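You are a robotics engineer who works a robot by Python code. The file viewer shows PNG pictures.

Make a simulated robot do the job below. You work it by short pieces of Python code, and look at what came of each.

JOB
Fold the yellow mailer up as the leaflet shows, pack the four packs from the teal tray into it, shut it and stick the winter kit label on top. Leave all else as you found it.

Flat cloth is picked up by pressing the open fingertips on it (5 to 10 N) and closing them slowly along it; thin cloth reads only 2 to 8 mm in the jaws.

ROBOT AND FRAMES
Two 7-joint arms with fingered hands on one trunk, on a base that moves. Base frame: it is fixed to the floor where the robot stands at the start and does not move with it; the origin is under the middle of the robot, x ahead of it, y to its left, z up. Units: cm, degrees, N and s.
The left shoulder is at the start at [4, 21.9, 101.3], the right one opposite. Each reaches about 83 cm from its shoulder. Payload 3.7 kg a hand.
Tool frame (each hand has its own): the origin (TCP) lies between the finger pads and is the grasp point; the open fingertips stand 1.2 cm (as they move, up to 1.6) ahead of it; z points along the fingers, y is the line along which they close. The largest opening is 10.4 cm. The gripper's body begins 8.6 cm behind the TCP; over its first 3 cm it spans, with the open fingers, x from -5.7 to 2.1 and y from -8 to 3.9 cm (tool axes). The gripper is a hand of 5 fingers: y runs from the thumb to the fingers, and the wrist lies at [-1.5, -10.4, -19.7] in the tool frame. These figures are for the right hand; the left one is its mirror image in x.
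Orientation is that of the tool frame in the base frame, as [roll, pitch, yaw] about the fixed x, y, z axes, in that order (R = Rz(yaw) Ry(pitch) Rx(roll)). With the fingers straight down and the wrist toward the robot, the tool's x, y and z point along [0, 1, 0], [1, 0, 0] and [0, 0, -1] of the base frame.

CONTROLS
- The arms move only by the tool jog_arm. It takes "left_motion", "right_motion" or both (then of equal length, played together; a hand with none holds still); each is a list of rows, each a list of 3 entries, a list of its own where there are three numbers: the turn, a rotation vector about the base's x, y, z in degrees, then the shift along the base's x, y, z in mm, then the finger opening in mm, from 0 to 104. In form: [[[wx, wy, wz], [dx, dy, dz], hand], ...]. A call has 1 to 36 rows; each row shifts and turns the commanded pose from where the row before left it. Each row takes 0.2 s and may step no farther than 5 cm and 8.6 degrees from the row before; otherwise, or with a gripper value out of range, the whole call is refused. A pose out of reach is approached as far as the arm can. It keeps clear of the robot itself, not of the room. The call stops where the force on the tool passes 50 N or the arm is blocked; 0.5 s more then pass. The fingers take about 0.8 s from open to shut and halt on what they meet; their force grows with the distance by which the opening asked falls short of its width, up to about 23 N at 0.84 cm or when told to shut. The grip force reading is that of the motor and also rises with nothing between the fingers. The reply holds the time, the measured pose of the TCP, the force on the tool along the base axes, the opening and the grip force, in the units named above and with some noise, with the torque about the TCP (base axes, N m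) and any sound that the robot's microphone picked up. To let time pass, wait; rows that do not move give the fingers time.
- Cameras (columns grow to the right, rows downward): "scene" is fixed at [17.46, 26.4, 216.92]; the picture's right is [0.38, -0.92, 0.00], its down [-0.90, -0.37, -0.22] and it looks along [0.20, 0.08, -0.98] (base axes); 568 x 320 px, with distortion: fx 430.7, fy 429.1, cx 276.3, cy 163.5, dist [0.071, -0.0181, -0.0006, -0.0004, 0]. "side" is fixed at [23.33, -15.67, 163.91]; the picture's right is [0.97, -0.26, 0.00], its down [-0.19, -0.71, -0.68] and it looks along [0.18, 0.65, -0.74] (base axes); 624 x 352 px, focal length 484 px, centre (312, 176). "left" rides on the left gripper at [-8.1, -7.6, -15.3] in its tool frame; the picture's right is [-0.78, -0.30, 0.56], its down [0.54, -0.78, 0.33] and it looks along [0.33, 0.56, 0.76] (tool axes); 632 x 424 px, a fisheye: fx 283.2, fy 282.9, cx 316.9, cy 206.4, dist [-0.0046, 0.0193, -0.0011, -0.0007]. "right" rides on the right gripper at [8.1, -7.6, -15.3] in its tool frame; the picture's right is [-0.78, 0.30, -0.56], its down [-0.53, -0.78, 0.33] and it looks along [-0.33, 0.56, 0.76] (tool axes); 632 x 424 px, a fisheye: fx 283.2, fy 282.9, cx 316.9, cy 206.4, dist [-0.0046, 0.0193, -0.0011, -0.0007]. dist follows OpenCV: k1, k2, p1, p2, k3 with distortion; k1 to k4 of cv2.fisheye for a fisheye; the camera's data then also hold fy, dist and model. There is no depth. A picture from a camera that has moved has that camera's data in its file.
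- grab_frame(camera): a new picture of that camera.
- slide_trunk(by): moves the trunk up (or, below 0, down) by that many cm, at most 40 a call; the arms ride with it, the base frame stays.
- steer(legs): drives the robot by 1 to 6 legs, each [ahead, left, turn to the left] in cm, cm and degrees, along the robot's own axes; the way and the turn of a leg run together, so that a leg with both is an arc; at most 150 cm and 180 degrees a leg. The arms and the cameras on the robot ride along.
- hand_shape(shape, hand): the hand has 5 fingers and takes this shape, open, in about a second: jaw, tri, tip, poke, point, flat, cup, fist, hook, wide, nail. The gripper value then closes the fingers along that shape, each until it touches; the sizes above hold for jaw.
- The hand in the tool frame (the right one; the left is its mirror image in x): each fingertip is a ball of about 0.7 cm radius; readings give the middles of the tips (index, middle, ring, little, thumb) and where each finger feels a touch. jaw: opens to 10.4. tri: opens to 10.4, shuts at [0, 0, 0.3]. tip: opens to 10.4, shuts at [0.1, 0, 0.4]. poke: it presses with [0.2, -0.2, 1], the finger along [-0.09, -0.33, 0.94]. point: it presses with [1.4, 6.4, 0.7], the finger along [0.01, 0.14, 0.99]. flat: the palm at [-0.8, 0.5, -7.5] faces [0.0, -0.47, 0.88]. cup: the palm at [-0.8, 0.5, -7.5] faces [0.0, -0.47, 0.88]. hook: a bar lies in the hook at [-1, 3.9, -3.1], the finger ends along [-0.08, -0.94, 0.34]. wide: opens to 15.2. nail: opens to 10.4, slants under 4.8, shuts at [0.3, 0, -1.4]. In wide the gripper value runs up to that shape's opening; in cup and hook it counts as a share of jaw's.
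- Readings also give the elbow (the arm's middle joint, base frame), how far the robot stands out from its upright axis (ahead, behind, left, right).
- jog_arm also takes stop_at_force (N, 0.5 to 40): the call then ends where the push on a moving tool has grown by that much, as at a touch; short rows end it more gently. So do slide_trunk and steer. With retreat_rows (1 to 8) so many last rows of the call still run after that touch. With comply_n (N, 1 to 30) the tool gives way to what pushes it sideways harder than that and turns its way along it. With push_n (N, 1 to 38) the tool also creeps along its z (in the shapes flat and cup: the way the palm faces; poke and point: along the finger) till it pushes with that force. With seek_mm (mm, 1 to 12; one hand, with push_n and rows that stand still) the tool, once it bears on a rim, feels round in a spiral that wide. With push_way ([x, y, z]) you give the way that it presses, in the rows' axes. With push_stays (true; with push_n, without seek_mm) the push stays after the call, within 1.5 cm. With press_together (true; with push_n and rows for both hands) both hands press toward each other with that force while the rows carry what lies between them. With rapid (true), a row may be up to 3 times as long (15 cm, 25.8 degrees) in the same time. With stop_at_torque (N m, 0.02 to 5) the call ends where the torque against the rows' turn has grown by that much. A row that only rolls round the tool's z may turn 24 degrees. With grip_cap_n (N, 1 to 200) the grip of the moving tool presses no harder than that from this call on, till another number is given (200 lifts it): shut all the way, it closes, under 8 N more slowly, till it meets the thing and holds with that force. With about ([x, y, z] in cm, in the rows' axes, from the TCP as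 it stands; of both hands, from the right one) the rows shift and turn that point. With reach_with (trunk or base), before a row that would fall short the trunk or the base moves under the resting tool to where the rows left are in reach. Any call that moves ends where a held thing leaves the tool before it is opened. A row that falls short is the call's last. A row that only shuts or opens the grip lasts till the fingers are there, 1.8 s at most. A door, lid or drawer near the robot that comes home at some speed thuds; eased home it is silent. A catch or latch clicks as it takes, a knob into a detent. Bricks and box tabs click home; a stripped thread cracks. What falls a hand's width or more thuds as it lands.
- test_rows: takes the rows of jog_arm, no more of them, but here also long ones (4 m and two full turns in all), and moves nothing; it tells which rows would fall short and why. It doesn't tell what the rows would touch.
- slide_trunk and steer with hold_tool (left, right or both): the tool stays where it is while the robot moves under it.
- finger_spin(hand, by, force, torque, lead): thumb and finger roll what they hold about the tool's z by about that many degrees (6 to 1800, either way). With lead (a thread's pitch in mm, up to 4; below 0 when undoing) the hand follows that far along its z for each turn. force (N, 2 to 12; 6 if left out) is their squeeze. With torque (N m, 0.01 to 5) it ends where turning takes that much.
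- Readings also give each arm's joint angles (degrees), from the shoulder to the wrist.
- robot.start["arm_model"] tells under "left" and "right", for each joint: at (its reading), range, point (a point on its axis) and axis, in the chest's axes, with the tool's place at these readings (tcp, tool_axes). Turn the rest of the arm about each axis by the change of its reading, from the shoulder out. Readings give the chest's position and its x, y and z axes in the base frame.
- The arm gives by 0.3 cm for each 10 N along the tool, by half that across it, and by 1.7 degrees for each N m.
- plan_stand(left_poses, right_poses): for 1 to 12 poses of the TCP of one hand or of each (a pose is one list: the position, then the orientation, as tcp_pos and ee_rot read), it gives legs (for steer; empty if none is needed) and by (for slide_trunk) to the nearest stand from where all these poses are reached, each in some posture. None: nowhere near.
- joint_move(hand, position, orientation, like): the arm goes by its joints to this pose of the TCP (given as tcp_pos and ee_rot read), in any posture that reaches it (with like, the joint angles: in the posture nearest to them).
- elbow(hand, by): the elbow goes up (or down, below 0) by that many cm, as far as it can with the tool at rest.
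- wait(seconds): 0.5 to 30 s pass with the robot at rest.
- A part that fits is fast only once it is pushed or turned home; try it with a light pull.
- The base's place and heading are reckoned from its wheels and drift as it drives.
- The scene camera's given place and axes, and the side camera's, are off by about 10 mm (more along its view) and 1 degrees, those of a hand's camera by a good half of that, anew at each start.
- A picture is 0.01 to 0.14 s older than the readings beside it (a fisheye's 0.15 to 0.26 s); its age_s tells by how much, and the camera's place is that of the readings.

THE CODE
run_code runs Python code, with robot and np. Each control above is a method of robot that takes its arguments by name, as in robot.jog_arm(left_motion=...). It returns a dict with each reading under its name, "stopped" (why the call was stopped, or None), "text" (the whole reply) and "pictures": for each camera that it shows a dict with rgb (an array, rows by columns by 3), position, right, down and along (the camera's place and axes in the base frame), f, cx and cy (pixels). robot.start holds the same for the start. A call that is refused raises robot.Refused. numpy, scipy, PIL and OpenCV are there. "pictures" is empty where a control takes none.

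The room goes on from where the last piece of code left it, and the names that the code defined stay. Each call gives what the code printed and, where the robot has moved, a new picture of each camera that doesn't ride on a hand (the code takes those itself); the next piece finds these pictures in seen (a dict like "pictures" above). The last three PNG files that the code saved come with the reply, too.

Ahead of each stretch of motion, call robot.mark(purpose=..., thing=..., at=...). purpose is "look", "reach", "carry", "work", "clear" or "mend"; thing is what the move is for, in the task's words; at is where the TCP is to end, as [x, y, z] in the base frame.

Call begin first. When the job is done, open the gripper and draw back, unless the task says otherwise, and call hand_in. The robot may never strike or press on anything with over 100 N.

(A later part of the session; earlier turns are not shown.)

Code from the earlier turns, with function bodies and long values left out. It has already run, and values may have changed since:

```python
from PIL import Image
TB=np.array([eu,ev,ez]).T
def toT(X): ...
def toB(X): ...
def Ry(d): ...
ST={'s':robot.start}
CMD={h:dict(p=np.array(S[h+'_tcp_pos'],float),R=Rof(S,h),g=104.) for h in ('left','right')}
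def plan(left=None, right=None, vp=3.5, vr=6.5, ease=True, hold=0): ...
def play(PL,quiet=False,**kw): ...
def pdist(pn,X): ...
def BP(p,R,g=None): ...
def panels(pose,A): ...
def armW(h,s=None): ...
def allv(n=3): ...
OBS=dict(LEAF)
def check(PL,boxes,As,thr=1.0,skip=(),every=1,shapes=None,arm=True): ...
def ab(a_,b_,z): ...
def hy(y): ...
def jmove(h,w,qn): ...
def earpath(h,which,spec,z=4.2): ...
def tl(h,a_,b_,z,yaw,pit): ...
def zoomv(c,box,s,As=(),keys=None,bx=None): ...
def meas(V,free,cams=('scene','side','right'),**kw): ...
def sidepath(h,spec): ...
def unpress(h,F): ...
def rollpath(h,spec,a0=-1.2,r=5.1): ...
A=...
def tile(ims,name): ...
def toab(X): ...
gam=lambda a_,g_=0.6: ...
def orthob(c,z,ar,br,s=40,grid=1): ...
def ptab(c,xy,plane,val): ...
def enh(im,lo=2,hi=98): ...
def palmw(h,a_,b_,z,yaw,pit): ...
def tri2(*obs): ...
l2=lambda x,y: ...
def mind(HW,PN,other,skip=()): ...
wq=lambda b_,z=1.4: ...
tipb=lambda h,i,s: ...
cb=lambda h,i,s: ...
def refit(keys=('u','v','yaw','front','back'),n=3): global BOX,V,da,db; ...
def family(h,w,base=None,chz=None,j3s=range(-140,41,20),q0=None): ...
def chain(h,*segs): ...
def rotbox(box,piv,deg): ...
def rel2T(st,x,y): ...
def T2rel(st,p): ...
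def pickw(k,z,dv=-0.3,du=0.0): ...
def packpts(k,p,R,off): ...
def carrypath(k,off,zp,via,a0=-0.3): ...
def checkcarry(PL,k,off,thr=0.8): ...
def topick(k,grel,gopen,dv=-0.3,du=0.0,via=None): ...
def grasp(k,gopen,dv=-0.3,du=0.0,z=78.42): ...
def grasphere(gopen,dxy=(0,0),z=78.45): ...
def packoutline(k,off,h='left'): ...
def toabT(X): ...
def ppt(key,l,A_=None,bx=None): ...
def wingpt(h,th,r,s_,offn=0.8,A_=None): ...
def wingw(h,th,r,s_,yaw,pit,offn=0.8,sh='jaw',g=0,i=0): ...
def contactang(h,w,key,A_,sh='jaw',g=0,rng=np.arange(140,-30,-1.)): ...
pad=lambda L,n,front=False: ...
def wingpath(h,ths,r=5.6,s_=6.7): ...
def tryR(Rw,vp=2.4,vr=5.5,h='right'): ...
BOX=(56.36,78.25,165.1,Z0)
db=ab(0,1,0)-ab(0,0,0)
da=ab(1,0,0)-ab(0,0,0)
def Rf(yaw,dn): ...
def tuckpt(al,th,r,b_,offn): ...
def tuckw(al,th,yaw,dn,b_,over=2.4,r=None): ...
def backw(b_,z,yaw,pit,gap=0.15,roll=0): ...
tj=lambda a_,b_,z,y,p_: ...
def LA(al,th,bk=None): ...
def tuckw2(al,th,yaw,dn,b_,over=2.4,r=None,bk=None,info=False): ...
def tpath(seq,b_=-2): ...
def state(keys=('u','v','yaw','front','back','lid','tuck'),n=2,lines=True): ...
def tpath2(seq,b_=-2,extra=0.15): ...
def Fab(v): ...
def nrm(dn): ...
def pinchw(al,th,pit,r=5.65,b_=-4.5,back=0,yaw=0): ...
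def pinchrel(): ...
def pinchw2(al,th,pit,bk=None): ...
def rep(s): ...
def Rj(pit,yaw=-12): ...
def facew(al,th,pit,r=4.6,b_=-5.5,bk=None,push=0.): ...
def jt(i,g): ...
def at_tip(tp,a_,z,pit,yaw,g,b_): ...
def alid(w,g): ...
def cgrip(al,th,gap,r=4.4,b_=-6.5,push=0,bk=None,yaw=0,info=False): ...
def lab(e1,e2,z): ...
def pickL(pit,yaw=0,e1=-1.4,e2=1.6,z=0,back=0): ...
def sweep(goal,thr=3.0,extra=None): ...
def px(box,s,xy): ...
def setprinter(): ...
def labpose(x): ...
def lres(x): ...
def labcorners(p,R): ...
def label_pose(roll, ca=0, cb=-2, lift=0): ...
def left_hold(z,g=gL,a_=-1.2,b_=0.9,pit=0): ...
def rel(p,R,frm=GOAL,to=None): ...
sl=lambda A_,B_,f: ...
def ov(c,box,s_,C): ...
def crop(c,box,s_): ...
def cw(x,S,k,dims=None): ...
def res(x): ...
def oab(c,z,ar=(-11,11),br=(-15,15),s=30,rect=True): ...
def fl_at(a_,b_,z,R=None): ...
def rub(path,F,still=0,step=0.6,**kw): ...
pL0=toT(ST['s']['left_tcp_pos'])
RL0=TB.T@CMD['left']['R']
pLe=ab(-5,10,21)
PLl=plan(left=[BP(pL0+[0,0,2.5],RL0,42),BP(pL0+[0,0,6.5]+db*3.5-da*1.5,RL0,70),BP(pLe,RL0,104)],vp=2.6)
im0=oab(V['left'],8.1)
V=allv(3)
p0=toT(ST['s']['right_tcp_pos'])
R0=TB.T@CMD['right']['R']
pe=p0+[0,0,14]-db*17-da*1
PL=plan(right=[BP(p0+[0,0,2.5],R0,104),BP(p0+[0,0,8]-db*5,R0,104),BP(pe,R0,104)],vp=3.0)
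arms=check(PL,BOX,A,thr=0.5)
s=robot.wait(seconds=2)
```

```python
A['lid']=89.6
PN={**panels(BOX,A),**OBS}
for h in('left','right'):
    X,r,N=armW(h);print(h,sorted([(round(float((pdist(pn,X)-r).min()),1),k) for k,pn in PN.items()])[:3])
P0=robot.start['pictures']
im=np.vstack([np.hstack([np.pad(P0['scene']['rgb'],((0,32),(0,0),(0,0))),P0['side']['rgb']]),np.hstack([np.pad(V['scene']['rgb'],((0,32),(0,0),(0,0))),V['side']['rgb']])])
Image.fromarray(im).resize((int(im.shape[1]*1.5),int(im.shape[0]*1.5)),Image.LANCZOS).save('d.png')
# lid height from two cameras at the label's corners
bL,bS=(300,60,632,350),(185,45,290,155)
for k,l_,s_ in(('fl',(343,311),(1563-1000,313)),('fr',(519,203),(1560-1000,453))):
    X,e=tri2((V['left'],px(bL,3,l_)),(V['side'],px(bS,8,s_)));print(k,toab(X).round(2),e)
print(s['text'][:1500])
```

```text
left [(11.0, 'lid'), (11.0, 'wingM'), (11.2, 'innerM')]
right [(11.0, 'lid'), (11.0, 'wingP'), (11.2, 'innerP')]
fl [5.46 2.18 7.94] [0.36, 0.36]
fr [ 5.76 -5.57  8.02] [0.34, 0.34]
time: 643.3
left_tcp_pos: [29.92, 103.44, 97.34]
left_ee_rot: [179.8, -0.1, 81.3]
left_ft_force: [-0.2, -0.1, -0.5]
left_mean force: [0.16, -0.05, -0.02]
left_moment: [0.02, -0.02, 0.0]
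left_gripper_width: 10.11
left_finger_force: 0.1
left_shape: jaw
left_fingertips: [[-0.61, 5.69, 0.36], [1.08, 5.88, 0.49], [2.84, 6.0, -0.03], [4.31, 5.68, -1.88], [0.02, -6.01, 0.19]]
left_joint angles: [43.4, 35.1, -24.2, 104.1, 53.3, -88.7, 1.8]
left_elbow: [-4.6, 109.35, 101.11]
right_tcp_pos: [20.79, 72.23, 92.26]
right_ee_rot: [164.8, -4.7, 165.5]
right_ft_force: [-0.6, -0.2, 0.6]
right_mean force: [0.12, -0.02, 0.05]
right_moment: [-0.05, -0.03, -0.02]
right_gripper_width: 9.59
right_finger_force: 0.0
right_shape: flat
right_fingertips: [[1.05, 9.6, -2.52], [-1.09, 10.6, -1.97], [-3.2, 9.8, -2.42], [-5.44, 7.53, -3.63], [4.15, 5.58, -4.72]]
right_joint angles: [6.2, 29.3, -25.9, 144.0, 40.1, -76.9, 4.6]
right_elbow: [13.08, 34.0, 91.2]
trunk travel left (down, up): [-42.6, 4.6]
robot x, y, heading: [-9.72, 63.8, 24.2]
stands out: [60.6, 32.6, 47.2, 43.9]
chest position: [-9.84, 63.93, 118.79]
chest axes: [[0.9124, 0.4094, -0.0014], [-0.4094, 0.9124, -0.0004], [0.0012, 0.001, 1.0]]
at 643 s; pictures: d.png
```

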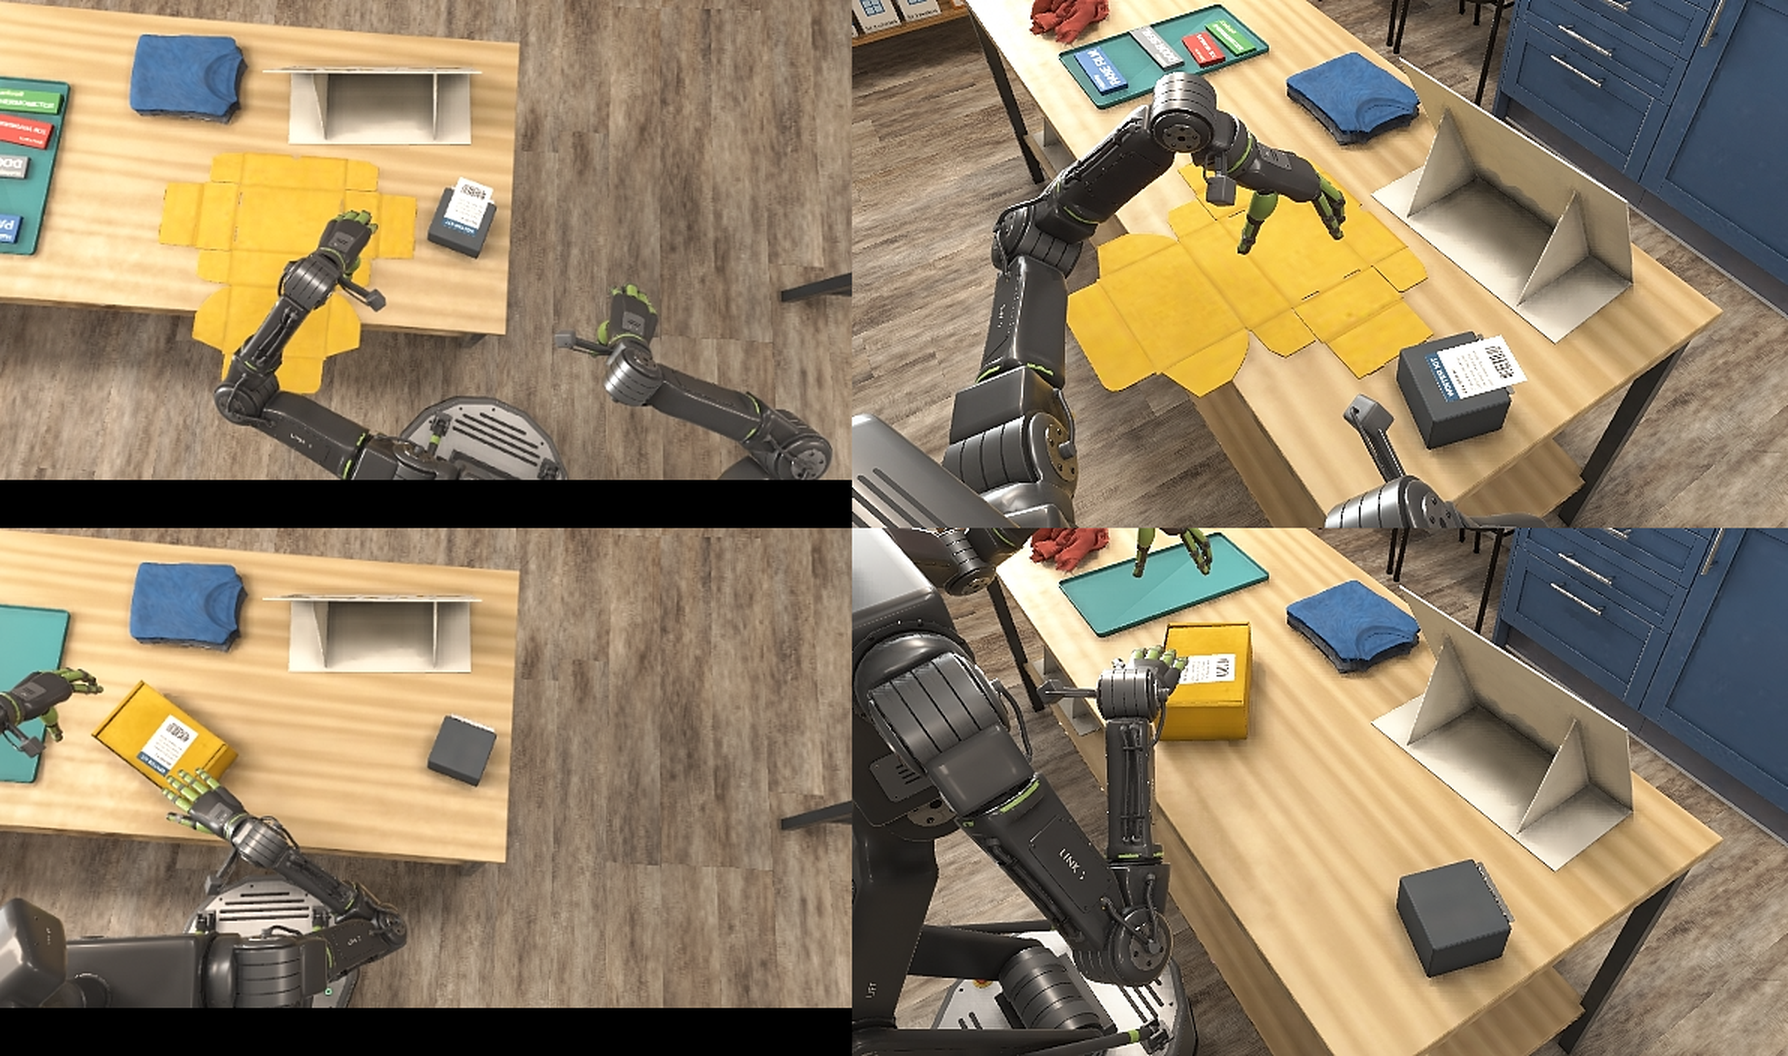

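Request:
hand_in()

```text
Handed in.
```

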